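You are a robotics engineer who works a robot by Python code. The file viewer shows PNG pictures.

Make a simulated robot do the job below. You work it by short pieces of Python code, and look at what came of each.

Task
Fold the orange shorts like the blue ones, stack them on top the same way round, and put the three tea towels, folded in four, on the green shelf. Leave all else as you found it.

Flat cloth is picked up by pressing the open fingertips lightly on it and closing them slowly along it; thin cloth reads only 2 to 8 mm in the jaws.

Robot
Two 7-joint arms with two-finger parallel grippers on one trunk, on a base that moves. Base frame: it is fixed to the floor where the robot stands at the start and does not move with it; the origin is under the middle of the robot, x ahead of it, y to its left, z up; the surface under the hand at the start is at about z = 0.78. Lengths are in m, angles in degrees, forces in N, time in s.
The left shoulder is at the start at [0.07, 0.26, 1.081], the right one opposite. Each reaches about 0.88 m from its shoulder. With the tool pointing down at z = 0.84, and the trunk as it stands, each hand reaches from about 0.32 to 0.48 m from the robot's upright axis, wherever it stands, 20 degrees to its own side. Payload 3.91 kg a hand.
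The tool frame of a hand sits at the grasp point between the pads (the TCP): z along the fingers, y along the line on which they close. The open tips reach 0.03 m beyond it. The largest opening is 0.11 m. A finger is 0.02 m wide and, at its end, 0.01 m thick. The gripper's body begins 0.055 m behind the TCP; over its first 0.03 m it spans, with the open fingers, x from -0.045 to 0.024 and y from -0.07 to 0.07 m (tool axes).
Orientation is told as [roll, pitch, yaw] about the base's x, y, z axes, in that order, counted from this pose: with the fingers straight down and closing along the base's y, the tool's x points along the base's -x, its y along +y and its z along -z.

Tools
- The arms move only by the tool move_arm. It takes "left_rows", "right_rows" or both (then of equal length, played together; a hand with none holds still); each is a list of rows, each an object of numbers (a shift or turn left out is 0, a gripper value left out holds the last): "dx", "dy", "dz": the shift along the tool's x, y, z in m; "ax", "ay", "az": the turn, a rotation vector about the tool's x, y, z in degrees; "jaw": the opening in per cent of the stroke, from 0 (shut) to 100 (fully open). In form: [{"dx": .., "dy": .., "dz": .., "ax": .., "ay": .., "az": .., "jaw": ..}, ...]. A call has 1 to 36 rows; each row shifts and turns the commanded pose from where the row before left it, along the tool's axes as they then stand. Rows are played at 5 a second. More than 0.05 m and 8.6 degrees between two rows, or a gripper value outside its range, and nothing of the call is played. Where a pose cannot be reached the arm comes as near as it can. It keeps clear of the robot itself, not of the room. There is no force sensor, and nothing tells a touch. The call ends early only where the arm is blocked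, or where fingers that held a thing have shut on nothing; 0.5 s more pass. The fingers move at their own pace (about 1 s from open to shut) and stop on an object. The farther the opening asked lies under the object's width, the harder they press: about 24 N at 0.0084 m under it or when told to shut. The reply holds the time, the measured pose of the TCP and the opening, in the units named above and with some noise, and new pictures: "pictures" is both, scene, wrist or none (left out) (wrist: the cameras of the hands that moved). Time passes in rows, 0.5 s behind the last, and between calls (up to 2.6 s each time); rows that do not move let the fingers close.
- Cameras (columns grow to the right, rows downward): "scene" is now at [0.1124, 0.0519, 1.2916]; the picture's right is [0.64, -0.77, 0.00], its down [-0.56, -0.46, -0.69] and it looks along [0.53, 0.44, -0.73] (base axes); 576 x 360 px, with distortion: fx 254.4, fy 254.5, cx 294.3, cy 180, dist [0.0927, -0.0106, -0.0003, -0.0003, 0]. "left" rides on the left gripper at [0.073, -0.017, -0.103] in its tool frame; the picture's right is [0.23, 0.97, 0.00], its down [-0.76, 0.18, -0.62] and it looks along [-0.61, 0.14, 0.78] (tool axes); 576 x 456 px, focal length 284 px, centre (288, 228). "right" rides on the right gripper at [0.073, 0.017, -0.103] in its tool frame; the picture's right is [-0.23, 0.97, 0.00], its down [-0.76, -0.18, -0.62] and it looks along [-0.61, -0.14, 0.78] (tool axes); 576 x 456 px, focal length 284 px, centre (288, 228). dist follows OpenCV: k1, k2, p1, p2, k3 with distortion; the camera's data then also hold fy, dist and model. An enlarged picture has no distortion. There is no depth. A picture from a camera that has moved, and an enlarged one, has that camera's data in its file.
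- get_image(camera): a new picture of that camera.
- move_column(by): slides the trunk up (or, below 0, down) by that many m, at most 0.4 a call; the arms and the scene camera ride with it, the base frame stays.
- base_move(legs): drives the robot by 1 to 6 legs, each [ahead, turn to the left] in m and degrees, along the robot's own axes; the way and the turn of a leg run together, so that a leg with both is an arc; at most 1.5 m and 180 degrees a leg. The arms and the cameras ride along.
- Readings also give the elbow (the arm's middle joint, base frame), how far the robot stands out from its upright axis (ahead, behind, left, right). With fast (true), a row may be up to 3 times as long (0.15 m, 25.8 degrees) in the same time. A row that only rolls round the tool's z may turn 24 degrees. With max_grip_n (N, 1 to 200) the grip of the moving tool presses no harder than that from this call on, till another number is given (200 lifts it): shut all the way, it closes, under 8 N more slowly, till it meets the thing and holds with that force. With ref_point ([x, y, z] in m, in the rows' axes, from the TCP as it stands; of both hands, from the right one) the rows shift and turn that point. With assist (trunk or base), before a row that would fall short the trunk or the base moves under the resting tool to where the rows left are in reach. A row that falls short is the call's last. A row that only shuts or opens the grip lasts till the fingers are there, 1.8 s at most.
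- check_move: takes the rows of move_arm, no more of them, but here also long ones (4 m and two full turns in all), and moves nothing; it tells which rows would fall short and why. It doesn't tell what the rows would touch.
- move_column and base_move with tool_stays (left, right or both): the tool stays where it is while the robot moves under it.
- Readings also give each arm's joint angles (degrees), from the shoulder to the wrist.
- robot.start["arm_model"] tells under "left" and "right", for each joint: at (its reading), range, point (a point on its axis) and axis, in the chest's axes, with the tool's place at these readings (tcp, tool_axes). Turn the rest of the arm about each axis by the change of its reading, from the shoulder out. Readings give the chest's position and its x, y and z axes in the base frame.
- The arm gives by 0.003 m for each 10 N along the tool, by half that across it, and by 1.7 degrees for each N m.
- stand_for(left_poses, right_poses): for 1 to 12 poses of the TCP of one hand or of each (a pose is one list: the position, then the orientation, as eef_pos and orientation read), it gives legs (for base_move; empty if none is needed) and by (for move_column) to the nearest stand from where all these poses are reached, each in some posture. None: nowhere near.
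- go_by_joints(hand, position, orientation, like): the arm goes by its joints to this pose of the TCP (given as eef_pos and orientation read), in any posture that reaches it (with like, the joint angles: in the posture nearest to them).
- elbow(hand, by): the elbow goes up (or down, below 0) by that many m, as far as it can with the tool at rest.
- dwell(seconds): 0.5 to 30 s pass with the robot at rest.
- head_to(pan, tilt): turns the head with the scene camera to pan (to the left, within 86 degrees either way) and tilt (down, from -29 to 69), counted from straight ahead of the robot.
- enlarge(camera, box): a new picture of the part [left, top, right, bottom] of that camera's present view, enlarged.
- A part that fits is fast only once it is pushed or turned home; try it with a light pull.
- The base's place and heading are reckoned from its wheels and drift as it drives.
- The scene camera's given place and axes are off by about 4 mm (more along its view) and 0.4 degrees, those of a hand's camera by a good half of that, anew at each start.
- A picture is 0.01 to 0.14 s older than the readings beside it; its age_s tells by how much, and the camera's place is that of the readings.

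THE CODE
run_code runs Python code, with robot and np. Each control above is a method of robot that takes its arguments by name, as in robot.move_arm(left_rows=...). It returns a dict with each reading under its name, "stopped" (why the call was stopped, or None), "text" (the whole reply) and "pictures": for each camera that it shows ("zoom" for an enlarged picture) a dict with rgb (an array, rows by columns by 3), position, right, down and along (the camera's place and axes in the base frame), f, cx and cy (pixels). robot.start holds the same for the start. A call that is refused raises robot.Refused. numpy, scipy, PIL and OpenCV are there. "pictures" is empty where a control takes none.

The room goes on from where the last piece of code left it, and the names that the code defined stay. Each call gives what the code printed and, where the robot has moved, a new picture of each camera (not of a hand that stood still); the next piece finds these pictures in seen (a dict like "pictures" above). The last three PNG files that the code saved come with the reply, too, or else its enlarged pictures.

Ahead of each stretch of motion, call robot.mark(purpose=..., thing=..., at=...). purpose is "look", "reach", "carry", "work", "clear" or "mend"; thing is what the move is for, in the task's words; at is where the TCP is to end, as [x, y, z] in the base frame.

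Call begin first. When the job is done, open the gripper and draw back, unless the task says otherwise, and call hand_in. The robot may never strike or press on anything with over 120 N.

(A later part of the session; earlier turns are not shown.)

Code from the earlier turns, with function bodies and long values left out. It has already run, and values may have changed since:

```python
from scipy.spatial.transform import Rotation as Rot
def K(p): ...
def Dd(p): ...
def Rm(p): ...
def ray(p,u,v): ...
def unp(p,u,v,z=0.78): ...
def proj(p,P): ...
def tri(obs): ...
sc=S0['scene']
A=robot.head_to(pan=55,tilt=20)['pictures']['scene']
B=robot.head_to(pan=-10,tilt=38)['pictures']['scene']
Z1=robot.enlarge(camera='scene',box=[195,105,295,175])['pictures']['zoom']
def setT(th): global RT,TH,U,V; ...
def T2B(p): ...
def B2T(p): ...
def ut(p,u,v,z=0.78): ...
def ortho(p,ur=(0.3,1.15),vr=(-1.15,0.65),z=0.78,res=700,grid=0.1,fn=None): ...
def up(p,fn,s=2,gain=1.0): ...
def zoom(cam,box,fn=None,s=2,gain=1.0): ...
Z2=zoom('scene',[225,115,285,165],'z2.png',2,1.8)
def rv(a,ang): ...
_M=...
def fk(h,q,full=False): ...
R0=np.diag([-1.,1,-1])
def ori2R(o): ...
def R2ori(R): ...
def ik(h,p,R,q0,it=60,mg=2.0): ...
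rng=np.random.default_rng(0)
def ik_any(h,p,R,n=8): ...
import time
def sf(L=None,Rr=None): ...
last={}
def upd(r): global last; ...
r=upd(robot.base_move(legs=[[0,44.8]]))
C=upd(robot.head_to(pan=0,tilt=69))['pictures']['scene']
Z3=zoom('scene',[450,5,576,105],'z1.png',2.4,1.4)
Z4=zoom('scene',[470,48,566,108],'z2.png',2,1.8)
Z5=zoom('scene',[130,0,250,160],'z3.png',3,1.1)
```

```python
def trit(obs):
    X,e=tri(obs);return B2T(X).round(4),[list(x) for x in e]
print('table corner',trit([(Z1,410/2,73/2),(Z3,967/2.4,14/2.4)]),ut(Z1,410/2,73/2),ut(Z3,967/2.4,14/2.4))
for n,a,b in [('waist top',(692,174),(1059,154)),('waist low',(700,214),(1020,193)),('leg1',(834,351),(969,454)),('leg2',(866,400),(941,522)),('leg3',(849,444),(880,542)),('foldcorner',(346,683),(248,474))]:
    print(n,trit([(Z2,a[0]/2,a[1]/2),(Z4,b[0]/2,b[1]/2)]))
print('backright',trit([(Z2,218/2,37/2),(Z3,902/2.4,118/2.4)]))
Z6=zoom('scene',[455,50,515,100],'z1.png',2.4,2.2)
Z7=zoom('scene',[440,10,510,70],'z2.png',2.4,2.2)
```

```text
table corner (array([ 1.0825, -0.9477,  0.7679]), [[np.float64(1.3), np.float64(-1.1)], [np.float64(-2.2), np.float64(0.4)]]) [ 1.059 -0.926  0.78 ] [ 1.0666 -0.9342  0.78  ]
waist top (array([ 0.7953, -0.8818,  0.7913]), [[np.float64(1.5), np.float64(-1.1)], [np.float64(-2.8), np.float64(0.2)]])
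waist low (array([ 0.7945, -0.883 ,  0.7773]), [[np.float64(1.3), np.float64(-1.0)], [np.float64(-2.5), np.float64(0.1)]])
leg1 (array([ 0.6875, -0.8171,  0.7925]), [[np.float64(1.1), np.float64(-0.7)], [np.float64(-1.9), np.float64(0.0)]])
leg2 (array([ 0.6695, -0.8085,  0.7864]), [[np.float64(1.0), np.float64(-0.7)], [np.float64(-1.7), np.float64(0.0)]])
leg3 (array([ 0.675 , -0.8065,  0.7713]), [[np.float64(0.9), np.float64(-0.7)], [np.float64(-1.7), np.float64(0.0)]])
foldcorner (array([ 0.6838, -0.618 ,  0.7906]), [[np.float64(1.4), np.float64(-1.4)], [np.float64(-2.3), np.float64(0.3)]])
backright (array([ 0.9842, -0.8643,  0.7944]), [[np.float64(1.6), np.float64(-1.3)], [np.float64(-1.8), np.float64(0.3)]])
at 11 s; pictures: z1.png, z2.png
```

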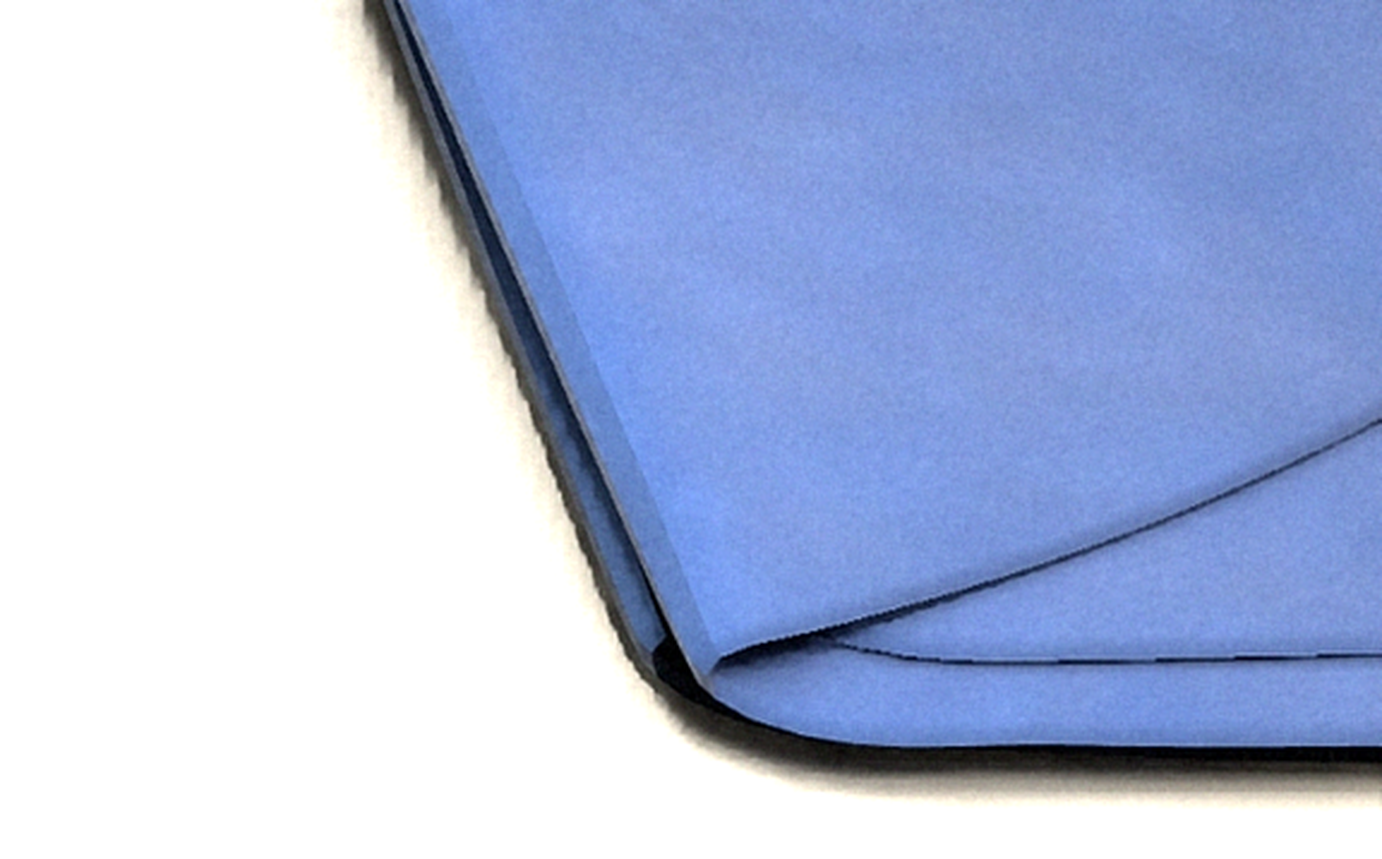

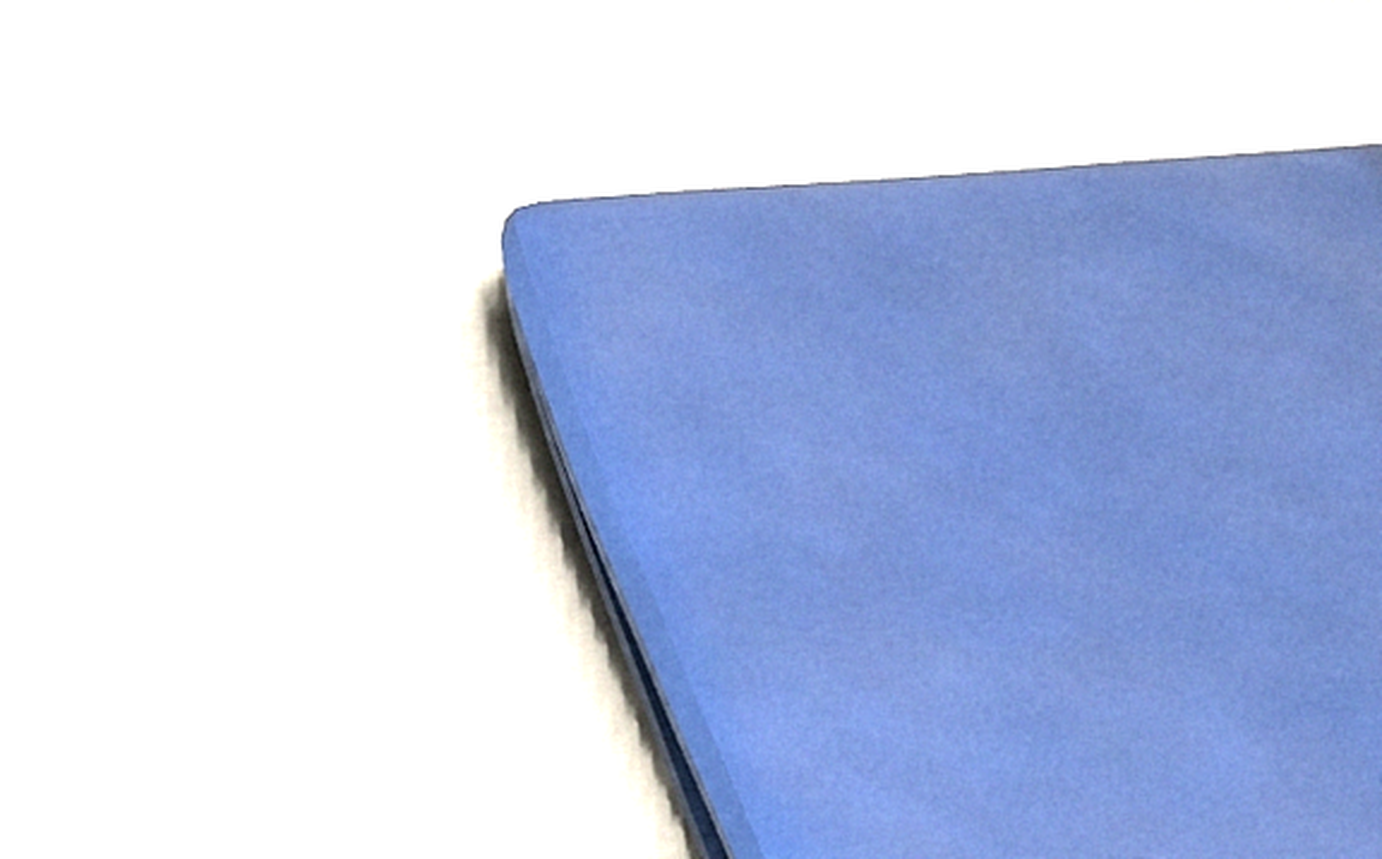

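```python
zt=0.806
for n,(a,b) in dict(backleft=(288,162),backright=(902,118),waistcorner=(1099,468),frontleft=(500,710),hemcorner=(1011,738)).items(): print(n,ut(Z3,a/2.4,b/2.4,zt if 'hem' not in n else 0.798))
def base_T(r=None):
    r=r or last;x,y,h=r['robot x, y, heading'];p=B2T([x,y,0]);return np.array([p[0],p[1],h-45])
def after(legs,st=None):
    u,v,h=base_T() if st is None else st
    for d,t in legs:
        if abs(t)<1e-6: u+=d*np.cos(np.radians(h));v+=d*np.sin(np.radians(h))
        else:
            Rr=d/np.radians(t);u+=Rr*(np.sin(np.radians(h+t))-np.sin(np.radians(h)));v-=Rr*(np.cos(np.radians(h+t))-np.cos(np.radians(h)))
        h+=t
    return np.round([u,v,h],3)
def sf(L=None,Rr=None):
    kw={}
    if L: kw['left_poses']=[list(map(float,T2B(p[:3])))+[p[3],p[4],p[5]+45] for p in L]
    if Rr: kw['right_poses']=[list(map(float,T2B(p[:3])))+[p[3],p[4],p[5]+45] for p in Rr]
    r=robot.stand_for(**kw)
    return (None,r['text']) if r.get('legs') is None else (after(r['legs']),r['by'])
t=time.time()
for vv in (-0.6,-0.7,-0.75,-0.8,-0.85,-0.9):
    print(vv,sf(L=[[0.96,vv,1.08,0,-80,-62]],Rr=[[0.70,vv,1.08,0,-80,-45]]))
print(time.time()-t)
for uu in (1.1,1.2,1.3):
    print(uu,sf(L=[[uu,0.2,0.95,0,-85,0]],Rr=[[uu,-0.32,0.95,0,-85,0]]))
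for vv in (-0.95,-1.05,-1.15):
    print(vv,sf(L=[[0.5,vv,1.05,0,-85,-90]],Rr=[[0.0,vv,1.05,0,-85,-90]]))
```

```text
backleft [ 0.9468 -0.5909  0.806 ]
backright [ 0.9699 -0.8517  0.806 ]
waistcorner [ 0.7815 -0.8652  0.806 ]
frontleft [ 0.6686 -0.6037  0.806 ]
hemcorner [ 0.6609 -0.796   0.798 ]
-0.6 (array([ 2.99e-01, -6.00e-03, -6.07e+01]), -0.2)
-0.7 (None, 'legs: None\nby: None')
-0.75 (None, 'legs: None\nby: None')
-0.8 (None, 'legs: None\nby: None')
-0.85 (None, 'legs: None\nby: None')
-0.9 (None, 'legs: None\nby: None')
1.2225165367126465
1.1 (array([ 0.375,  0.068, -0.7  ]), -0.1)
1.2 (array([ 0.449,  0.068, -0.7  ]), -0.2)
1.3 (array([ 0.449,  0.068, -0.7  ]), -0.3)
-0.95 (array([ 7.10e-02, -2.28e-01, -9.07e+01]), 0.0)
-1.05 (array([-5.00e-03, -3.02e-01, -9.07e+01]), -0.2)
-1.15 (array([-5.00e-03, -3.02e-01, -9.07e+01]), -0.2)
at 11 s; pictures: scene
```

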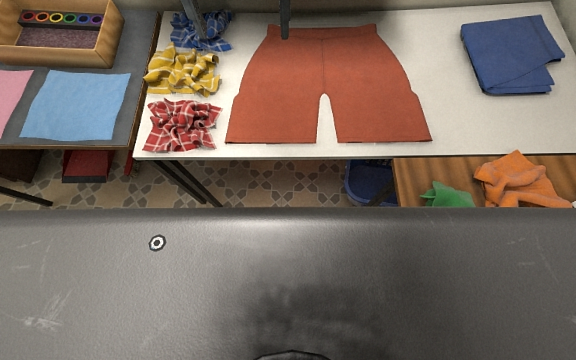

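```python
print('wood leg foot',ut(sc,357,329,0.0),'white leg foot',ut(C,218,207,0), ut(C,205,202,0))
print('basket',trit([(sc,338,275),(B,197,325)]),[ut(sc,336,275,z) for z in (0.2,0.25,0.3)],[ut(C,345,185,z) for z in (0.2,0.25,0.3)],[ut(sc,362,297,z) for z in (0.2,0.25,0.3)])
def pinposes(st,zc=1.30,ext=0.862):
    u,v,h=st;out={}
    for hand,sg in(('left',1),('right',-1)):
        ps=[]
        for a in ((-20,50,105) if sg>0 else (20,-50,-105)):
            ah=np.radians(h);sh=np.array([u+0.07*np.cos(ah)-sg*0.26*np.sin(ah),v+0.07*np.sin(ah)+sg*0.26*np.cos(ah)])
            b=np.radians(h+a);el=np.radians(20)
            ps.append([sh[0]+ext*np.cos(el)*np.cos(b),sh[1]+ext*np.cos(el)*np.sin(b),zc-ext*np.sin(el),0,-70,h+a])
        out[hand]=ps
    return out
st0=base_T();print(st0)
def grid(i,j,k):
    h=np.radians(st0[2]);return np.array([st0[0]+0.075*(i*np.cos(h)-j*np.sin(h)),st0[1]+0.075*(i*np.sin(h)+j*np.cos(h)),st0[2]+15*k])
for k in (0,-2,-3,-4,-5,-6):
    print('heading',15*k)
    for i in (7,6,5,4,3,2):
        s='u=%.3f '%(i*0.075)
        for j in (3,2,1,0,-1,-2):
            st=grid(i,j,k);pp=pinposes(st);a,b=sf(pp['left'],pp['right'])
            s+=' ok ' if a is not None and np.abs(a[:2]-st[:2]).max()<0.02 and abs(a[2]-st[2])<3 else (' -- ' if a is None else ' ~~ ')
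        print(s)
```

```text
wood leg foot [ 0.4057 -0.3474  0.    ] white leg foot [0.5164 0.4505 0.    ] [0.5484 0.5303 0.    ]
basket (array([ 0.2905, -0.148 ,  0.8962]), [[np.float64(11.5), np.float64(-9.0)], [np.float64(-6.6), np.float64(20.0)]]) [array([ 0.5633, -0.2656,  0.2   ]), array([ 0.5428, -0.2553,  0.25  ]), array([ 0.5223, -0.2451,  0.3   ])] [array([ 0.5763, -0.2769,  0.2   ]), array([ 0.558 , -0.2662,  0.25  ]), array([ 0.5397, -0.2554,  0.3   ])] [array([ 0.4677, -0.3511,  0.2   ]), array([ 0.4516, -0.3369,  0.25  ]), array([ 0.4355, -0.3228,  0.3   ])]
[-0.0013435  -0.00190919 -0.7       ]
heading 0
u=0.525  --  --  --  --  --  -- 
u=0.450  --  --  ok  --  --  -- 
u=0.375  --  --  ok  --  --  -- 
u=0.300  --  ok  ok  ok  --  -- 
u=0.225  ok  ok  ok  ok  --  -- 
u=0.150  ok  ok  ok  ok  ok  -- 
heading -30
u=0.525  --  --  --  --  --  -- 
u=0.450  --  --  --  --  --  -- 
u=0.375  --  --  ok  --  --  -- 
u=0.300  --  ok  ok  ok  --  -- 
u=0.225  ok  ok  ok  ok  --  -- 
u=0.150  ok  ok  ok  ok  ok  -- 
heading -45
u=0.525  --  --  --  --  --  -- 
u=0.450  --  --  --  --  --  -- 
u=0.375  --  --  --  --  --  -- 
u=0.300  --  --  --  --  --  -- 
u=0.225  --  --  --  --  --  -- 
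u=0.150  --  --  --  --  --  -- 
heading -60
u=0.525  --  --  --  --  --  -- 
u=0.450  --  --  --  --  --  -- 
u=0.375  --  --  --  --  --  -- 
u=0.300  --  ok  ok  ok  --  -- 
u=0.225  ok  ok  ok  ok  --  -- 
u=0.150  ok  ok  ok  ok  ok  -- 
heading -75
u=0.525  --  --  --  --  --  -- 
u=0.450  --  --  --  --  --  -- 
u=0.375  --  --  --  --  --  -- 
u=0.300  --  --  --  --  --  -- 
u=0.225  --  --  --  --  --  -- 
u=0.150  --  --  --  --  --  -- 
heading -90
u=0.525  --  --  --  --  --  -- 
u=0.450  --  --  --  --  --  -- 
u=0.375  --  --  --  --  --  -- 
u=0.300  ~~  ~~  ok  ok  --  -- 
u=0.225  ~~  ~~  ok  ok  --  -- 
u=0.150  ~~  ~~  ok  ok  ok  --
at 11 s; pictures: scene
```

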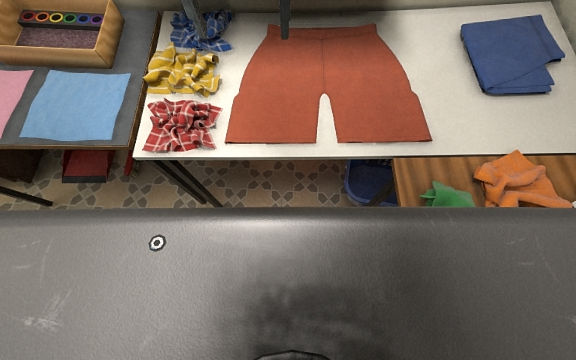

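```python
def bfk(h,Q):
    m=_M[h];N=len(Q);R=np.tile(np.eye(3),(N,1,1));t=np.zeros((N,3));pts=np.zeros((N,7,3));axs=np.zeros((N,7,3))
    A=np.radians(Q-m['at'])
    for i in range(7):
        pts[:,i]=R@m['pt'][i]+t;axs[:,i]=R@m['ax'][i]
        a=m['ax'][i];Kx=np.array([[0,-a[2],a[1]],[a[2],0,-a[0]],[-a[1],a[0],0]])
        Ri=np.eye(3)+np.sin(A[:,i])[:,None,None]*Kx+(1-np.cos(A[:,i]))[:,None,None]*(Kx@Kx)
        ti=m['pt'][i]-Ri@m['pt'][i];t=np.einsum('nij,nj->ni',R,ti)+t;R=R@Ri
    return R@m['tcp']+t,R@m['ta'],pts,axs
def bik(h,p,R,Q,it=50,mg=2.0):
    m=_M[h];lo=m['rg'][:,0]+mg;hi=m['rg'][:,1]-mg;Q=np.clip(Q,lo,hi)
    for k in range(it):
        pp,RR,pts,axs=bfk(h,Q)
        e=np.c_[p-pp,0.25*Rot.from_matrix(R@RR.transpose(0,2,1)).as_rotvec()]
        en=np.linalg.norm(e,axis=1)
        if en.max()<3e-4:break
        J=np.concatenate([np.cross(axs,pp[:,None]-pts),0.25*axs],2).transpose(0,2,1);w=np.ones(Q.shape)
        for _ in range(2):
            Jw=J*w[:,None];dq=np.degrees((Jw.transpose(0,2,1)@np.linalg.solve(Jw@Jw.transpose(0,2,1)+3e-4*np.eye(6),e[...,None]))[...,0])
            w[((Q>=hi-1e-6)&(dq>0))|((Q<=lo+1e-6)&(dq<0))]=0
        dq*=np.minimum(1,25/np.maximum(1e-9,np.abs(dq).max(1)))[:,None]
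        Q=np.clip(Q+dq,lo,hi)
    return Q,en
def Rz(a): return rv([0,0,1],np.radians(a))
def Rx(a): return rv([1,0,0],np.radians(a))
def Ry(a): return rv([0,1,0],np.radians(a))
# tool orientation in table axes: fingers lean by tilt toward azimuth az; spin about the fingers (0: camera under/behind, 180: camera on top)
def TR(az=0,tilt=0,spin=0): return Rz(az)@Ry(-tilt)@R0@Rz(spin)
def to_chest(st,zc,p,R):
    Rc=Rz(st[2]);return Rc.T@(np.array(p,float)-[st[0],st[1],zc]),Rc.T@R
def boxd(P,lo,hi):
    d=np.maximum(np.maximum(np.array(lo)-P,P-np.array(hi)),0);return np.linalg.norm(d,axis=-1)
SHELF=([0.815,-0.28,1.095],[1.1,0.46,1.122])
def spheres(h,Q,st,zc):
    p,R,pts,axs=bfk(h,np.atleast_2d(Q));S=[];r=[]
    for a,b,n,ra in((1,3,6,0.06),(3,4,5,0.052),(4,5,2,0.052),(5,6,2,0.048)):
        for s in np.linspace(0,1,n): S.append(pts[:,a]*(1-s)+pts[:,b]*s);r.append(ra)
    for loc,ra in(([0,0,-0.1],0.04),([-0.01,0.045,-0.075],0.03),([-0.01,-0.045,-0.075],0.03),([0.078,-0.017 if h=='left' else 0.017,-0.11],0.03)):
        S.append(p+R@np.array(loc));r.append(ra)
    S=np.stack(S,1)@Rz(st[2]).T+[st[0],st[1],zc]
    return S,np.array(r)
def clear_env(h,Q,st,zc):
    S,r=spheres(h,Q,st,zc)
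    return (boxd(S,*SHELF)-r).min(1),np.minimum(np.minimum(S[...,2]-r-0.78,1.062-S[...,0]-r),S[...,1]+0.93-r).min(1)
def jm(h,Q): m=_M[h]['rg'];return np.minimum(Q-m[:,0],m[:,1]-Q)
def sols(h,st,zc,p,R,n=120):
    m=_M[h];pc,Rc=to_chest(st,zc,p,R)
    Q,e=bik(h,pc,Rc,rng.uniform(m['rg'][:,0],m['rg'][:,1],(n,7))*0.85,it=45)
    return Q[e<1.5e-3]
def showsols(h,st,zc,p,R,k=8):
    Q=sols(h,st,zc,p,R,300)
    if not len(Q): print('none');return
    S,r=spheres(h,Q,st,zc);el=S[:,5];cs,ct=clear_env(h,Q,st,zc);o=np.argsort(el[:,2])
    for i in o[np.linspace(0,len(o)-1,min(k,len(o))).astype(int)]: print(Q[i].round(0),'elb',el[i].round(2),'shelf %.3f tab %.3f jm %.0f'%(cs[i],ct[i],jm(h,Q[i]).min()))
np.set_printoptions(suppress=True,linewidth=160)
t=time.time()
st=[0.25,0,0];zc=1.22
for p in([0.96,-0.29,0.81],[0.96,0.08,0.81],[0.6,-0.2,0.81]):
  for spin in(0,180):
    print(p,spin);showsols('right',st,zc,p,TR(0,40,spin),6)
print(time.time()-t)
```

```text
[0.96, -0.29, 0.81] 0
[ 29.   1.   5.  76.  -4. -65.  -1.] elb [ 0.53 -0.27  0.9 ] shelf 0.088 tab 0.034 jm 24
[ 30.  10.  -6.  75. -20. -63.  26.] elb [ 0.54 -0.33  0.91] shelf 0.088 tab 0.034 jm 33
[ 35. -15.  25.  74.  25. -61. -49.] elb [ 0.56 -0.17  0.94] shelf 0.088 tab 0.034 jm 8
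[ 40. -20.  36.  74.  31. -58. -65.] elb [ 0.57 -0.15  0.96] shelf 0.076 tab 0.034 jm 3
[ 51.  33. -59.  73. -37. -43.  89.] elb [ 0.59 -0.44  1.03] shelf 0.064 tab 0.034 jm 47
[  91.  -15.  145.   75.   20.  -23. -155.] elb [ 0.69 -0.18  1.2 ] shelf -0.012 tab 0.034 jm 2
[0.96, -0.29, 0.81] 180
[ 30.  -2.   8.  76.   2. -65. 170.] elb [ 0.53 -0.25  0.91] shelf 0.088 tab 0.051 jm 2
[ 32. -10.  18.  75.  17. -64. 146.] elb [ 0.54 -0.2   0.92] shelf 0.088 tab 0.051 jm 13
[  38.   23.  -28.   73.  -35.  -54. -120.] elb [ 0.56 -0.4   0.96] shelf 0.088 tab 0.051 jm 46
[  45.   29.  -45.   73.  -37.  -48. -103.] elb [ 0.58 -0.43  0.99] shelf 0.076 tab 0.051 jm 47
[  81.   31. -118.   74.  -26.  -27.  -52.] elb [ 0.65 -0.43  1.15] shelf 0.030 tab 0.051 jm 29
[ 91. -15. 145.  75.  20. -23.  25.] elb [ 0.69 -0.18  1.2 ] shelf -0.012 tab 0.051 jm 2
[0.96, 0.08, 0.81] 0
[ 49. -21. -46.  35.  14. -55.  37.] elb [ 0.6  -0.1   1.01] shelf 0.087 tab 0.034 jm 2
[ 49. -21. -46.  35.  14. -55.  37.] elb [ 0.6  -0.1   1.01] shelf 0.087 tab 0.034 jm 2
[ 49. -21. -46.  35.  14. -55.  37.] elb [ 0.6  -0.1   1.01] shelf 0.087 tab 0.034 jm 2
[ 51. -18. -52.  36.   4. -57.  51.] elb [ 0.61 -0.12  1.01] shelf 0.086 tab 0.034 jm 5
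[ 63. -17. -76.  30. -27. -48.  97.] elb [ 0.64 -0.12  1.06] shelf 0.041 tab 0.034 jm 6
[ 68. -21. -93.  22. -37. -35. 117.] elb [ 0.64 -0.1   1.09] shelf 0.024 tab 0.034 jm 2
[0.96, 0.08, 0.81] 180
[  49.  -21.  -46.   35.   14.  -55. -143.] elb [ 0.6  -0.1   1.01] shelf 0.087 tab 0.051 jm 2
[  49.  -21.  -46.   35.   14.  -55. -143.] elb [ 0.6  -0.1   1.01] shelf 0.087 tab 0.051 jm 2
[  55.  -16.  -61.   35.  -10.  -56. -109.] elb [ 0.62 -0.13  1.03] shelf 0.070 tab 0.051 jm 7
[ 63. -17. -77.  29. -28. -47. -81.] elb [ 0.64 -0.12  1.07] shelf 0.039 tab 0.051 jm 6
[ 68. -21. -93.  22. -37. -35. -64.] elb [ 0.64 -0.1   1.09] shelf 0.024 tab 0.051 jm 2
[ 68. -21. -93.  22. -37. -35. -64.] elb [ 0.64 -0.1   1.09] shelf 0.024 tab 0.051 jm 2
[0.6, -0.2, 0.81] 0
[ -6.  17. -15. 139. -82. -90. 105.] elb [ 0.31 -0.36  0.86] shelf 0.294 tab 0.015 jm 2
[-17. -11. -25. 139.  82. -63. -75.] elb [ 0.24 -0.18  0.86] shelf 0.304 tab 0.018 jm 2
[-21. -21. -13. 138.  60. -65. -70.] elb [ 0.22 -0.12  0.88] shelf 0.304 tab 0.034 jm 2
[-21. -21. -13. 138.  60. -65. -70.] elb [ 0.22 -0.12  0.88] shelf 0.304 tab 0.034 jm 2
[ 11.  38. -51. 138. -52. -93. 112.] elb [ 0.4  -0.48  0.92] shelf 0.284 tab 0.034 jm 6
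[  74.   27. -145.  137.    6.  -95.  131.] elb [ 0.64 -0.42  1.1 ] shelf 0.161 tab 0.034 jm 2
[0.6, -0.2, 0.81] 180
[ -6.  17. -15. 139. -82. -90. -75.] elb [ 0.31 -0.36  0.86] shelf 0.242 tab 0.015 jm 2
[-17. -12. -23. 139.  79. -64. 105.] elb [ 0.24 -0.17  0.86] shelf 0.242 tab 0.021 jm 5
[-21. -21. -13. 138.  60. -65. 110.] elb [ 0.22 -0.12  0.88] shelf 0.242 tab 0.043 jm 2
[ 11.  38. -51. 138. -52. -93. -68.] elb [ 0.4  -0.47  0.92] shelf 0.242 tab 0.051 jm 6
[ 38.  44. -91. 138. -29. -94. -61.] elb [ 0.5  -0.5   0.99] shelf 0.242 tab 0.051 jm 6
[  74.   28. -145.  137.    6.  -95.  -49.] elb [ 0.64 -0.42  1.1 ] shelf 0.162 tab 0.051 jm 2
0.46008801460266113
at 11 s; pictures: none, as the robot has not moved
```

```python
def body_clear(h,Q,st,zc):
    S,r=spheres(h,Q,[0,0,0],0);S=S[:,3:];r=r[3:]
    return np.minimum(boxd(S,[-0.12,-0.19,-0.12],[0.14,0.19,0.08])-r,boxd(S,[-0.28,-0.11,-1.2],[-0.04,0.11,0.1])-r).min(1)
def goodsols(h,st,zc,p,R,n=60,jmin=5):
    Q=sols(h,st,zc,p,R,n)
    if not len(Q): return Q
    cs,ct=clear_env(h,Q,st,zc)
    return Q[(cs>0.02)&(ct>0.012)&(jm(h,Q).min(1)>=jmin)&(body_clear(h,Q,st,zc)>0.01)]
def pair_clear(QL,QR,st,zc):
    SL,r=spheres('left',QL,st,zc);SR,r=spheres('right',QR,st,zc)
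    d=np.linalg.norm(SL[:,None,:,None]-SR[None,:,None,:],axis=-1)-r[:,None]-r[None,:]
    return d.min((2,3))
def anyori(h,st,zc,p,oris,n=24):
    # batch over orientations
    m=_M[h];Rc=Rz(st[2]);pc=Rc.T@(np.array(p,float)-[st[0],st[1],zc])
    Rs=np.repeat(np.array([Rc.T@TR(*o) for o in oris]),n,0);idx=np.repeat(np.arange(len(oris)),n)
    Q,e=bik(h,pc,Rs,rng.uniform(m['rg'][:,0],m['rg'][:,1],(len(idx),7))*0.8,it=35,mg=5)
    cs,ct=clear_env(h,Q,st,zc)
    ok=(e<1.5e-3)&(cs>0.02)&(ct>0.012)&(body_clear(h,Q,st,zc)>0.01)
    return Q[ok],idx[ok]
t=time.time()
orH=[(0,0,0),(0,0,90),(-90,30,180),(-90,45,180),(-90,60,180),(90,30,180),(90,45,180),(90,60,180)]
orW=[(0,25,180),(0,40,180),(0,55,180),(0,70,180)]
res=[]
for zc in(1.2,1.3):
 for su,sv in((0.3,0),(0.3,0.12),(0.22,-0.05),(0.22,0.08),(0.22,0.2),(0.15,-0.09)):
  for hd in(-45,-30,-15,0,15,30):
    st=[su,sv,hd]
    for hw,hh in(('right','left'),('left','right')):
        out=[]
        for pw,ph in(([0.96,-0.29,0.81],[0.53,-0.41,0.81]),([0.96,0.08,0.82],[0.53,0.2,0.82])):
            QH,iH=anyori(hh,st,zc,ph,orH,8)
            if not len(QH):break
            QW,iW=anyori(hw,st,zc,pw,orW,8)
            if not len(QW):break
            d=pair_clear(QW,QH,st,zc) if hw=='left' else pair_clear(QH,QW,st,zc).T
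            if d.max()<0.01:break
            out.append((round(d.max(),3),sorted(set(iW[d.max(1)>0.01].tolist())),sorted(set(iH[d.max(0)>0.01].tolist()))))
        if len(out)==2: print(zc,st,'waist:',hw,out)
print(time.time()-t)
```

```text
1.2 [0.3, 0, -30] waist: left [(np.float64(0.259), [0, 1, 2, 3], [0, 1, 2, 5, 6, 7]), (np.float64(0.115), [0, 1, 2, 3], [7])]
1.2 [0.3, 0.12, -45] waist: left [(np.float64(0.226), [2, 3], [0, 1, 2, 3, 5, 6, 7]), (np.float64(0.162), [1, 2, 3], [7])]
1.3 [0.3, 0, -30] waist: left [(np.float64(0.246), [1, 2], [0, 1, 2, 5, 7]), (np.float64(0.102), [1, 2, 3], [6])]
5.620565176010132
at 11 s; pictures: none, as the robot has not moved
```

```python
t=time.time()
orH=[(0,0,180),(0,0,0),(0,25,180),(0,45,180),(0,0,90),(0,0,-90),(90,30,180),(90,45,180)]
orW=[(0,25,180),(0,40,180),(0,55,180)]
def feas(st,zc,pw,ph):
    QH,iH=anyori('right',st,zc,ph,orH,8)
    if not len(QH):return 'H'
    QW,iW=anyori('left',st,zc,pw,orW,10)
    if not len(QW):return 'W'
    d=pair_clear(QW,QH,st,zc)
    if d.max()<0.02:return 'c'
    return ''.join(map(str,sorted(set(iW[d.max(1)>0.02].tolist()))))+'/'+''.join(map(str,sorted(set(iH[d.max(0)>0.02].tolist()))))
for zc in(1.2,1.3):
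  for su,sv in((0.3,0),(0.3,0.14),(0.22,0.08),(0.25,0.22),(0.18,0.3),(0.17,0.42)):
    print(zc,su,sv,' | '.join('%d: %s > %s'%(hd,feas([su,sv,hd],zc,[0.96,0.08,0.81],[0.53,0.2,0.81]),feas([su,sv,hd],zc,[0.96,-0.28,0.82],[0.53,-0.4,0.82])) for hd in(-15,-30,-45,-60)))
print(time.time()-t)
```

```text
1.2 0.3 0 -15: 12/7 > W | -30: H > 012/0123567 | -45: H > 012/01345 | -60: H > 012/0123567
1.2 0.3 0.14 -15: 012/67 > W | -30: 12/67 > W | -45: 012/7 > 012/012357 | -60: H > 012/012357
1.2 0.22 0.08 -15: 012/2367 > W | -30: 12/7 > W | -45: H > 012/023567 | -60: H > 012/0123456
1.2 0.25 0.22 -15: 012/04567 > W | -30: 012/367 > W | -45: 012/367 > W | -60: 012/23 > W
1.2 0.18 0.3 -15: W > W | -30: 012/023456 > W | -45: 012/23 > W | -60: 012/3 > H
1.2 0.17 0.42 -15: W > W | -30: W > W | -45: 12/0237 > H | -60: 012/23 > H
1.3 0.3 0 -15: 012/67 > W | -30: 1/7 > 2/0123457 | -45: H > 012/0123457 | -60: H > 012/01234567
1.3 0.3 0.14 -15: 012/01234567 > W | -30: 012/0124567 > W | -45: 012/267 > W | -60: 012/2 > 12/0123456
1.3 0.22 0.08 -15: 012/267 > W | -30: 012/7 > W | -45: H > W | -60: H > 012/012345
1.3 0.25 0.22 -15: 12/0124567 > W | -30: 012/012457 > W | -45: 01/2367 > W | -60: 012/23 > W
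1.3 0.18 0.3 -15: W > W | -30: W > W | -45: 012/236 > W | -60: 012/23 > H
1.3 0.17 0.42 -15: W > W | -30: W > H | -45: W > H | -60: 12/23 > H
3.4435458183288574
at 11 s; pictures: none, as the robot has not moved
```

```python
Z8=zoom('scene',[215,10,445,154],'z1.png',2.4,1.1)
o=ortho(Z8,ur=(0.44,1.08),vr=(-0.48,0.28),z=0.786,res=1400,grid=0.05,fn='o1.png')
S1=[0.28,0.11,-20];zc=1.30
for h,p,R in(('left',[0.78,0.12,0.93],TR(0,40,180)),('left',[0.96,0.08,0.81],TR(0,40,180)),('right',[0.53,0.18,0.90],TR(0,10,180)),('right',[0.53,0.2,0.81],TR(0,10,180))):
    print(h,p);showsols(h,S1,zc,p,R,6)
print(robot.check_move(right_rows=[dict(dz=0.1),dict(dy=-0.2)])['text'])
```

```text
left [0.78, 0.12, 0.93]
[   9.   -1.  -10.  123.  -73. -109.  -84.] elb [0.51 0.29 0.93] shelf 0.025 tab 0.091 jm 6
[   8.   -6.   -4.  123.  -82. -110.  -82.] elb [0.5  0.26 0.93] shelf 0.025 tab 0.092 jm 2
[  25.   28.  -56.  124.   -9. -105.  -95.] elb [0.64 0.42 0.99] shelf 0.025 tab 0.154 jm 10
[  62.   29. -116.  124.   55. -107. -108.] elb [0.77 0.38 1.13] shelf -0.013 tab 0.171 jm 8
[  95.   -5. -141.  123.  -81.  -44.   68.] elb [0.77 0.15 1.31] shelf 0.025 tab 0.171 jm 3
[  96.   -8. -145.  123.  -76.  -43.   69.] elb [0.76 0.14 1.32] shelf 0.025 tab 0.171 jm 2
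left [0.96, 0.08, 0.81]
[  24.    0.  -28.   71.   37.  -59. -169.] elb [0.6  0.26 0.96] shelf 0.087 tab 0.051 jm 3
[  25.    6.  -36.   72.   30.  -63. -155.] elb [0.62 0.29 0.97] shelf 0.087 tab 0.051 jm 17
[ 24. -20.   6.  70.  42. -41. 152.] elb [0.55 0.15 0.99] shelf 0.081 tab 0.051 jm 3
[ 44.  22. -68.  73. -22. -66. -78.] elb [0.72 0.35 1.05] shelf 0.034 tab 0.051 jm 45
[ 60.  21. -93.  71. -39. -56. -42.] elb [0.77 0.32 1.12] shelf -0.024 tab 0.051 jm 44
[  81.    4. -145.   71.  -38.  -33.    6.] elb [0.79 0.21 1.22] shelf -0.043 tab 0.051 jm 2
right [0.53, 0.18, 0.9]
none
right [0.53, 0.2, 0.81]
[   9.  -13.  -79.   91.  -10. -101. -111.] elb [ 0.36 -0.07  0.94] shelf 0.250 tab 0.072 jm 10
[   6.  -16.  -69.   89.  -38. -102.  -93.] elb [ 0.35 -0.05  0.95] shelf 0.250 tab 0.072 jm 7
[   4.  -18.  -63.   87.  -55. -103.  -82.] elb [ 0.34 -0.04  0.95] shelf 0.250 tab 0.072 jm 5
[   3.  -21.  -59.   84.  -70. -106.  -72.] elb [ 0.34 -0.02  0.96] shelf 0.250 tab 0.072 jm 2
[  18.  -16. -100.   87.   51. -103. -150.] elb [ 0.4  -0.07  0.96] shelf 0.250 tab 0.072 jm 7
[  22.  -21. -110.   81.   81. -108. -170.] elb [ 0.42 -0.05  0.98] shelf 0.250 tab 0.072 jm 2
every row is in reach
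at 11 s; pictures: scene, z1.png, o1.png
```

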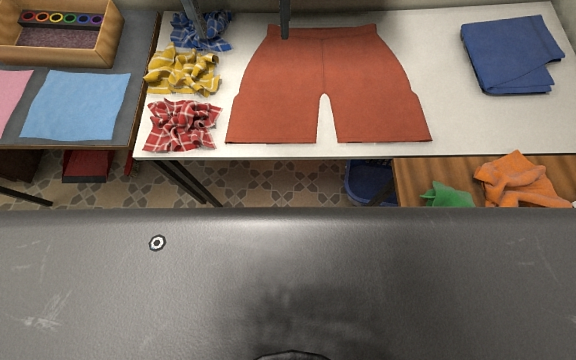

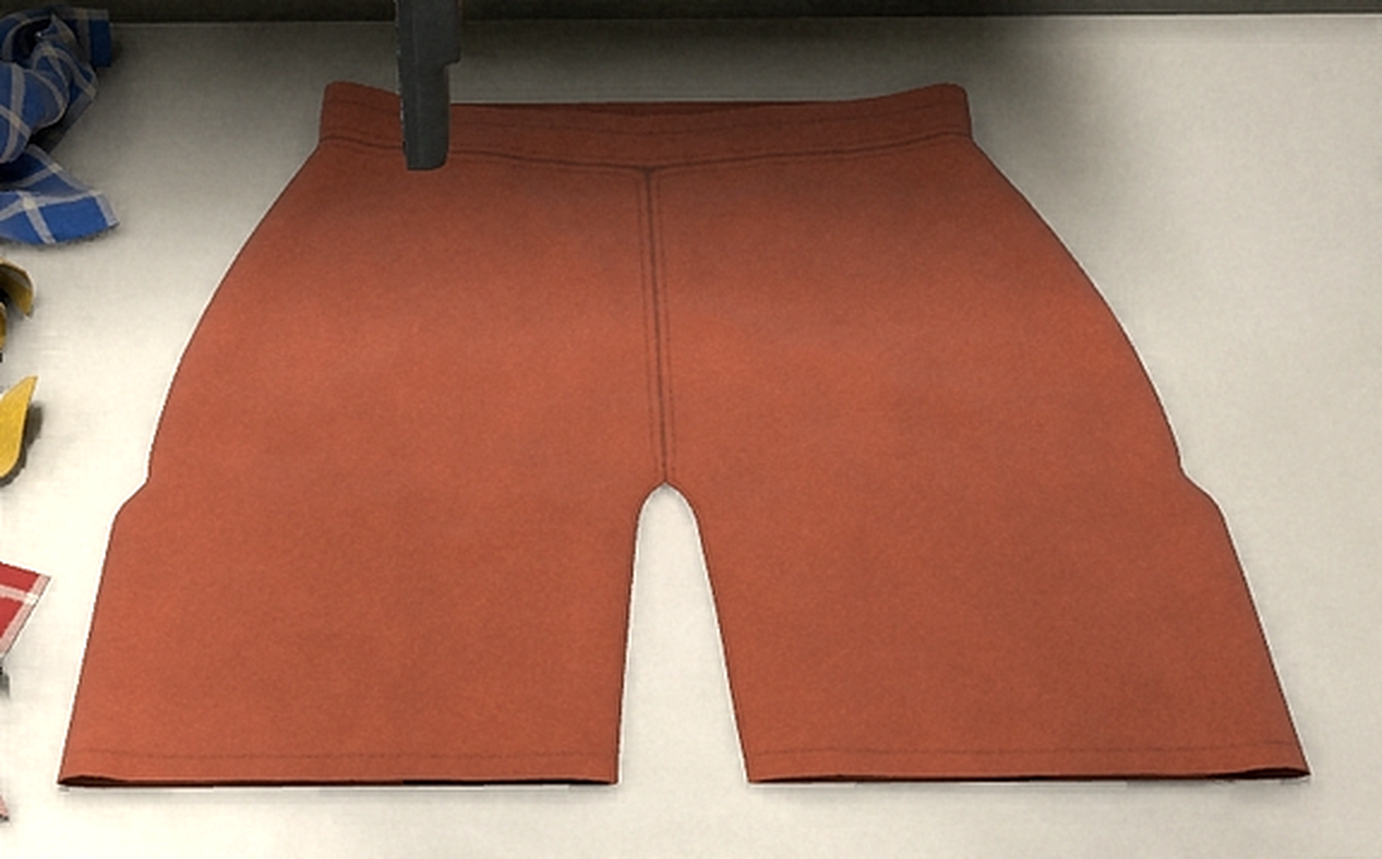

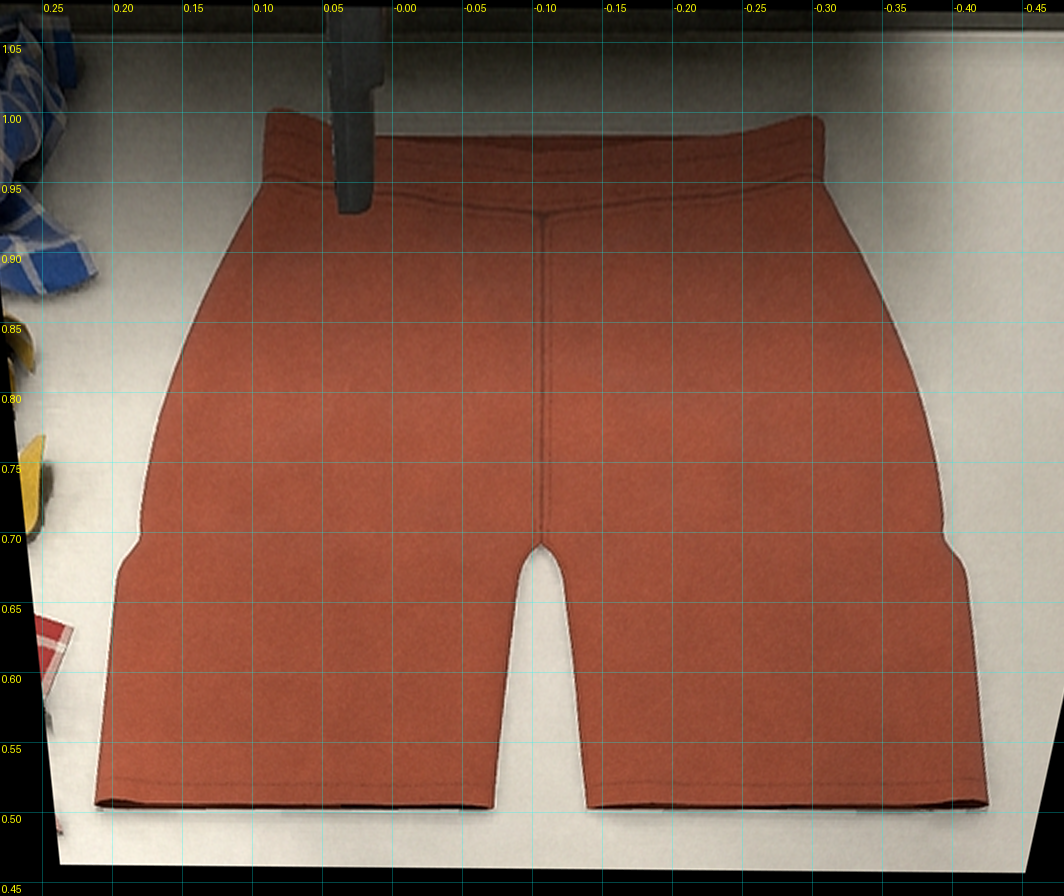

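```python
def seeds(h,n):
    sg=1 if h=='right' else 1
    Q=np.c_[rng.uniform(0,70,n),rng.uniform(-15,50,n),rng.uniform(-110,-10,n),rng.uniform(40,120,n),rng.uniform(-40,40,n),rng.uniform(-100,-20,n),rng.uniform(-150,-30,n)]
    return Q
def best(h,st,zc,p,R,n=24,ret=False):
    pc,Rc=to_chest(st,zc,p,R);Q,e=bik(h,pc,Rc,seeds(h,n),it=30,mg=1)
    cs,ct=clear_env(h,Q,st,zc);bc=body_clear(h,Q,st,zc)
    ok=(e<1.5e-3)&(ct>0.01)&(bc>0.01)
    if not ok.any(): return (-99,None) if ret else -99
    J=jm(h,Q);J[:,3]=np.minimum(142-Q[:,3]+2,(Q[:,3]-12)*0.7)
    sc_=np.where(ok,np.minimum(J.min(1),(cs-0.015)*600),-99);i=sc_.argmax()
    return (sc_[i],Q[i]) if ret else sc_[i]
def TRr(roll,tilt=0,az=0,spin=180): return Rx(roll)@TR(az,tilt,spin)   # roll>0: fingers point to the left
print((TRr(45)[:,2]).round(2))
t=time.time();out=[]
for zc in(1.25,1.3,1.35):
 for su in(0.2,0.24,0.28):
  for sv in(0.08,0.13,0.18):
   for hd in(-5,-15,-25):
    st=[su,sv,hd]
    s=[best('left',st,zc,[0.945,0.08,0.805],TR(-5,42,180)),best('left',st,zc,[0.945,-0.02,0.88],TRr(5,50,-10)),best('right',st,zc,[0.53,0.2,0.81],TR(0,10,180)),best('right',st,zc,[0.53,0.18,0.87],TRr(15,10)),best('right',st,zc,[0.53,0.03,0.95],TRr(30,10))]
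    out.append((min(s),zc,st,np.round(s)))
out.sort(key=lambda x:-x[0])
for o in out[:10]:print(o)
print(time.time()-t)
```

```text
[ 0.    0.71 -0.71]
(np.float64(15.07814076769148), 1.35, [0.28, 0.18, -25], array([36., 15., 18., 19., 15.]))
(np.float64(13.845602965699195), 1.35, [0.24, 0.18, -25], array([29., 15., 14., 14., 22.]))
(np.float64(13.251308415927493), 1.35, [0.24, 0.13, -15], array([24., 15., 13., 16., 16.]))
(np.float64(12.885119410454141), 1.3, [0.24, 0.18, -25], array([37., 15., 14., 13., 15.]))
(np.float64(11.546557293256882), 1.35, [0.24, 0.08, -5], array([15., 12., 12., 17., 12.]))
(np.float64(11.368177390766414), 1.35, [0.28, 0.13, -25], array([40., 15., 11., 16., 13.]))
(np.float64(10.450930905593856), 1.35, [0.2, 0.18, -25], array([19., 15., 10., 12., 28.]))
(np.float64(10.000817217060588), 1.3, [0.2, 0.18, -25], array([30., 15., 10., 11., 23.]))
(np.float64(9.955429804673065), 1.3, [0.2, 0.13, -15], array([24., 15., 10., 12., 16.]))
(np.float64(9.729418006781856), 1.3, [0.28, 0.13, -25], array([46., 15., 11., 13., 10.]))
5.467739582061768
at 11 s; pictures: none, as the robot has not moved
```

```python
from scipy.interpolate import PchipInterpolator
from scipy.spatial.transform import Slerp
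cmd={}
def meas(h,r=None):
    r=r or last
    return B2T(r[h+'_eef_pos']),RT.T@ori2R(r[h+'_orientation'])
def sync(*hs):
    for h in hs or('left','right'):
        p,R=meas(h);cmd[h]=dict(p=p,R=R,jaw=cmd.get(h,{}).get('jaw',100))
def zc_(): return last['chest position'][2]
def state():
    st=base_T();print('t %.1f base'%last['clock'],st.round(3),'zc %.3f'%zc_(),'head',last['head pan, tilt'])
    for h in('left','right'):
        p,R=meas(h);q=np.array(last[h+'_joint angles']);cs,ct=clear_env(h,q,st,zc_())
        print(' ',h,p.round(4),'dir',R[:,2].round(2),'y',R[:,1].round(2),'open',last[h+'_opening'],'q',q.round(0),'elb',B2T(last[h+'_elbow']).round(2),'shelf %.3f'%cs[0],('err '+str(((p-cmd[h]['p'])*1000).round(1))) if h in cmd else '')
def mark(purpose,thing,at): robot.mark(purpose=purpose,thing=thing,at=[round(float(x),3) for x in T2B(at)])
def gbj(h,p,R,like):
    r=upd(robot.go_by_joints(hand=h,position=[float(x) for x in T2B(p)],orientation=[float(x) for x in R2ori(RT@R)],like=[float(x) for x in like]));sync(h);return r
def carry_pose(st_from,st_to,p,R):
    pc,Rc=to_chest(st_from,0,p,R);Rb=Rz(st_to[2]);return Rb@pc+[st_to[0],st_to[1],0],Rb@Rc
S1=[0.25,0.15,-20]
preL=([0.76,0.10,0.92],TR(-5,42,180));preR=([0.53,0.15,0.88],TRr(5,10))
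sL,qL=best('left',S1,1.35,*preL,n=80,ret=True);sR,qR=best('right',S1,1.35,*preR,n=80,ret=True);print(sL,qL.round(),sR,qR.round(),pair_clear(qL,qR,S1,1.35))
mark('reach','orange shorts',preR[0])
upd(robot.move_column(by=0.05))
st=base_T()
gbj('right',*carry_pose(S1,st,*preR),qR)
mark('reach','orange shorts',preL[0])
gbj('left',*carry_pose(S1,st,*preL),qL)
state();print(last['stands out'])
```

```text
21.082527231178176 [ 38.  25. -80. 110.   0. -94. -88.] 13.221259454976689 [   6.   -4.  -66.  106.    1. -102. -134.] [[-0.00483624]]
t 21.9 base [-0.001 -0.002 -0.7  ] zc 1.352 head [0.0, 68.7]
  left [0.4967 0.1193 0.9198] dir [ 0.65  0.17 -0.74] y [ 0.25 -0.97 -0.  ] open 0.11 q [ 38.  25. -79. 109.  -2. -94. -87.] elb [0.3  0.39 1.08] shelf 0.311 err [0. 0. 0.]
  right [0.263  0.0906 0.8798] dir [ 0.14  0.14 -0.98] y [ 0.33 -0.94 -0.09] open 0.11 q [   5.   -4.  -65.  106.   -2. -101. -132.] elb [ 0.12 -0.21  0.98] shelf 0.469 err [-0.3  0.4  0.2]
[0.54, 0.28, 0.46, 0.32]
at 22 s; pictures: scene, right, left
```

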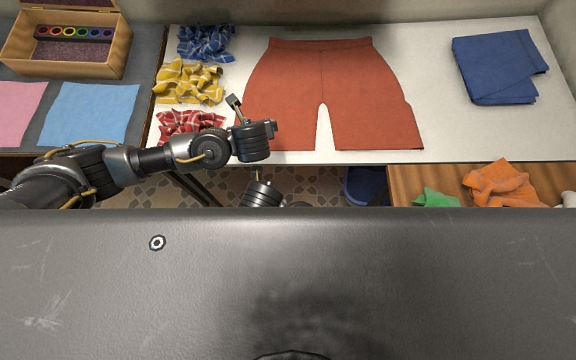

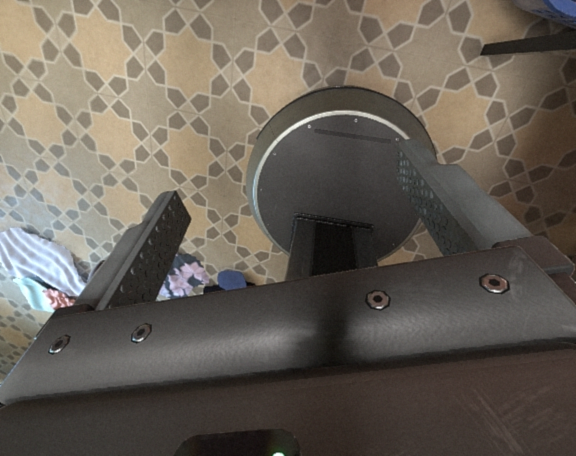

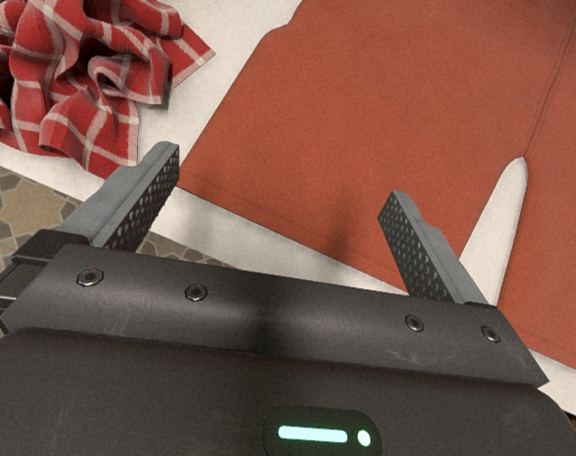

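```python
pR=seen['right'];pL0=seen['left'];sc1=seen['scene']
for uv,z in(((345,87),0.03),((246,185),0.03),((437,160),0.03),((345,111),0.25),((251,185),0.25),((297,215),0.25),((373,227),0.25),((482,49),0.0),((483,44),0),((483,54),0)): 
    x=ut(pR,*uv,z);print(uv,x,np.hypot(x[0],x[1]).round(3))
print('crotch',trit([(pL0,523,156),(Z8,665/2.4,482/2.4)]),'red corner',trit([(pL0,216,54),(Z8,50/2.4,577/2.4)]))
def legs_to(tgt,st=None):
    st=base_T() if st is None else st;d=np.array(tgt[:2])-st[:2];a=np.degrees(np.arctan2(d[1],d[0]))
    return [[0,float(a-st[2])],[float(np.hypot(*d)),0],[0,float(tgt[2]-a)]]
lg=legs_to(S1);print(lg)
mark('reach','orange shorts',preR[0])
r=upd(robot.base_move(legs=lg));sync()
r=upd(robot.head_to(pan=5,tilt=55))
state()
```

```text
(345, 87) [0.2715 0.0247 0.03  ] 0.273
(246, 185) [-0.0891  0.316   0.03  ] 0.328
(437, 160) [ 0.0964 -0.3112  0.03  ] 0.326
(345, 111) [0.2322 0.0274 0.25  ] 0.234
(251, 185) [0.0072 0.2482 0.25  ] 0.248
(297, 215) [-0.0654  0.1069  0.25  ] 0.125
(373, 227) [-0.0664 -0.1165  0.25  ] 0.134
(482, 49) [ 0.4062 -0.3306  0.    ] 0.524
(483, 44) [ 0.4177 -0.3283  0.    ] 0.531
(483, 54) [ 0.3951 -0.3383  0.    ] 0.52
crotch (array([ 0.6924, -0.107 ,  0.7793]), [[np.float64(3.0), np.float64(-2.7)], [np.float64(-0.2), np.float64(2.8)]]) red corner (array([0.6077, 0.2167, 0.8168]), [[np.float64(-0.6), np.float64(-0.7)], [np.float64(0.5), np.float64(0.2)]])
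[[0, 31.848293798742034], [0.29368343149535747, 0], [0, -51.14829379874203]]
t 29.1 base [  0.253   0.15  -19.4  ] zc 1.352 head [4.9, 55.0]
  left [0.7658 0.1051 0.9204] dir [ 0.67 -0.05 -0.74] y [-0.08 -1.   -0.  ] open 0.11 q [ 38.  25. -79. 109.  -2. -94. -87.] elb [0.66 0.42 1.08] shelf 0.049 err [0.1 0.1 0. ]
  right [0.5356 0.1534 0.8797] dir [ 0.18  0.09 -0.98] y [ 0.   -1.   -0.09] open 0.11 q [   5.   -4.  -65.  106.   -2. -101. -132.] elb [ 0.3  -0.08  0.98] shelf 0.216 err [-0.1 -0.1  0. ]
at 29 s; pictures: scene, right, left
```

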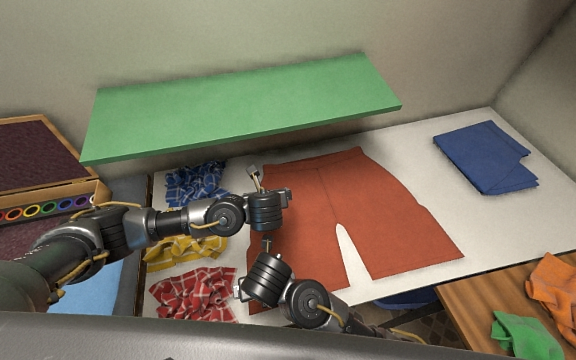

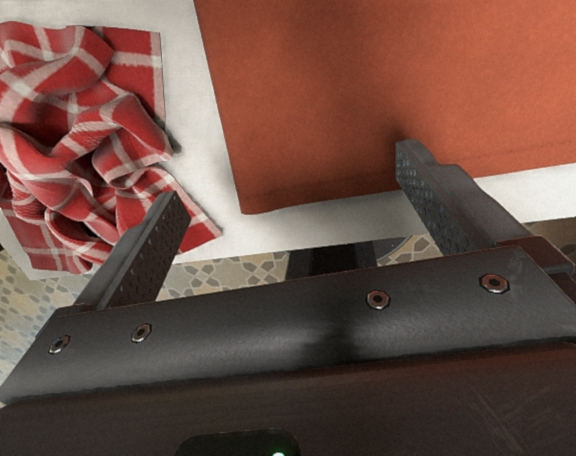

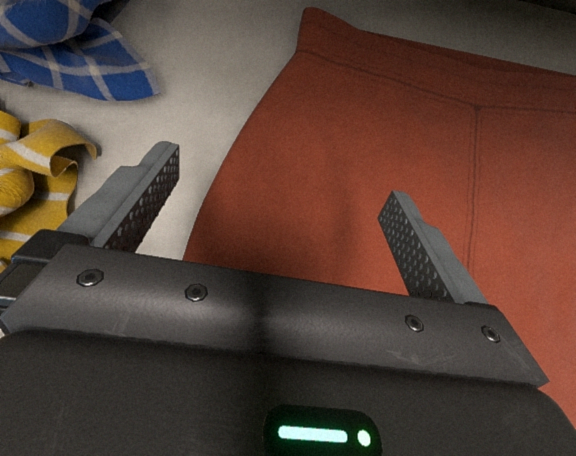

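```python
state()
sc2=seen['scene'];pL1=seen['left'];pR1=seen['right']
ortho(sc2,ur=(0.42,1.1),vr=(-0.95,0.52),z=0.785,res=900,grid=0.05,fn='o1.png')
print('hem corner R cam',ut(pR1,242,213,0.785),ut(pR1,196,0,0.785),'table edge',ut(pR1,180,262),ut(pR1,570,210))
print('waist L cam',ut(pL1,305,10,0.795),ut(pL1,297,50,0.79),ut(pL1,476,106,0.785),ut(pL1,183,260,0.785))
print('seam top',trit([(pL1,476,106),(sc2,320.5,168)]))
print('blue towel corner',trit([(pL1,160,93),(Z8,118/2.4,226/2.4)]))
print('shelf',[trit([(sc2,*a),(A,*b)]) for a,b in(((402,105),(439.5,173)),((362,52),(415,150)))])
for z in(1.115,1.125):print([ut(sc2,*a,z) for a in((402,105),(362,52),(79,162),(98,88))])
# fingertip place in the tool frame, from the hand pictures
for h,p,uv,y in(('left',pL1,(178,145),-0.055),('left',pL1,(165,141),-0.065),('left',pL1,(393,191),0.055),('left',pL1,(378,218),0.055),('right',pR1,(397,143),0.055),('right',pR1,(176,191),-0.055),('right',pR1,(191,218),-0.055)):
    pp,R=meas(h);o=R.T@(B2T(p['position'])-pp);d=R.T@B2T(ray(p,*uv));print(h,uv,(o+d*(y-o[1])/d[1]).round(4))
```

```text
t 29.1 base [  0.253   0.15  -19.4  ] zc 1.352 head [4.9, 55.0]
  left [0.7658 0.1051 0.9204] dir [ 0.67 -0.05 -0.74] y [-0.08 -1.   -0.  ] open 0.11 q [ 38.  25. -79. 109.  -2. -94. -87.] elb [0.66 0.42 1.08] shelf 0.049 err [0.1 0.1 0. ]
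  right [0.5356 0.1534 0.8797] dir [ 0.18  0.09 -0.98] y [ 0.   -1.   -0.09] open 0.11 q [   5.   -4.  -65.  106.   -2. -101. -132.] elb [ 0.3  -0.08  0.98] shelf 0.216 err [-0.1 -0.1  0. ]
hem corner R cam [0.4979 0.2132 0.785 ] [0.6396 0.1981 0.785 ] table edge [0.4538 0.2941 0.78  ] [ 0.458  -0.0315  0.78  ]
waist L cam [0.9742 0.0887 0.795 ] [0.9378 0.0922 0.79  ] [ 0.9178 -0.104   0.785 ] [0.7322 0.175  0.785 ]
seam top (array([ 0.9433, -0.1361,  0.7505]), [[np.float64(1.8), np.float64(-2.8)], [np.float64(0.0), np.float64(0.8)]])
blue towel corner (array([0.8736, 0.2074, 0.7942]), [[np.float64(-0.1), np.float64(-0.0)], [np.float64(0.1), np.float64(0.0)]])
shelf [(array([ 0.8193, -0.2749,  1.1226]), [[np.float64(-0.6), np.float64(0.3)], [np.float64(0.6), np.float64(-0.3)]]), (array([ 1.075 , -0.277 ,  1.1222]), [[np.float64(0.3), np.float64(-0.2)], [np.float64(-0.3), np.float64(0.1)]])]
[array([ 0.828, -0.284,  1.115]), array([ 1.0858, -0.2822,  1.115 ]), array([0.8265, 0.4638, 1.115 ]), array([1.0812, 0.4635, 1.115 ])]
[array([ 0.8176, -0.2748,  1.125 ]), array([ 1.0695, -0.2731,  1.125 ]), array([0.8162, 0.4559, 1.125 ]), array([1.065 , 0.4556, 1.125 ])]
left (178, 145) [ 0.012  -0.055   0.0243]
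left (165, 141) [ 0.0066 -0.065   0.0365]
left (393, 191) [0.0104 0.055  0.0272]
left (378, 218) [-0.0083  0.055   0.0277]
right (397, 143) [0.0107 0.055  0.0244]
right (176, 191) [ 0.0118 -0.055   0.0215]
right (191, 218) [-0.0057 -0.055   0.0215]
at 29 s; pictures: o1.png
```

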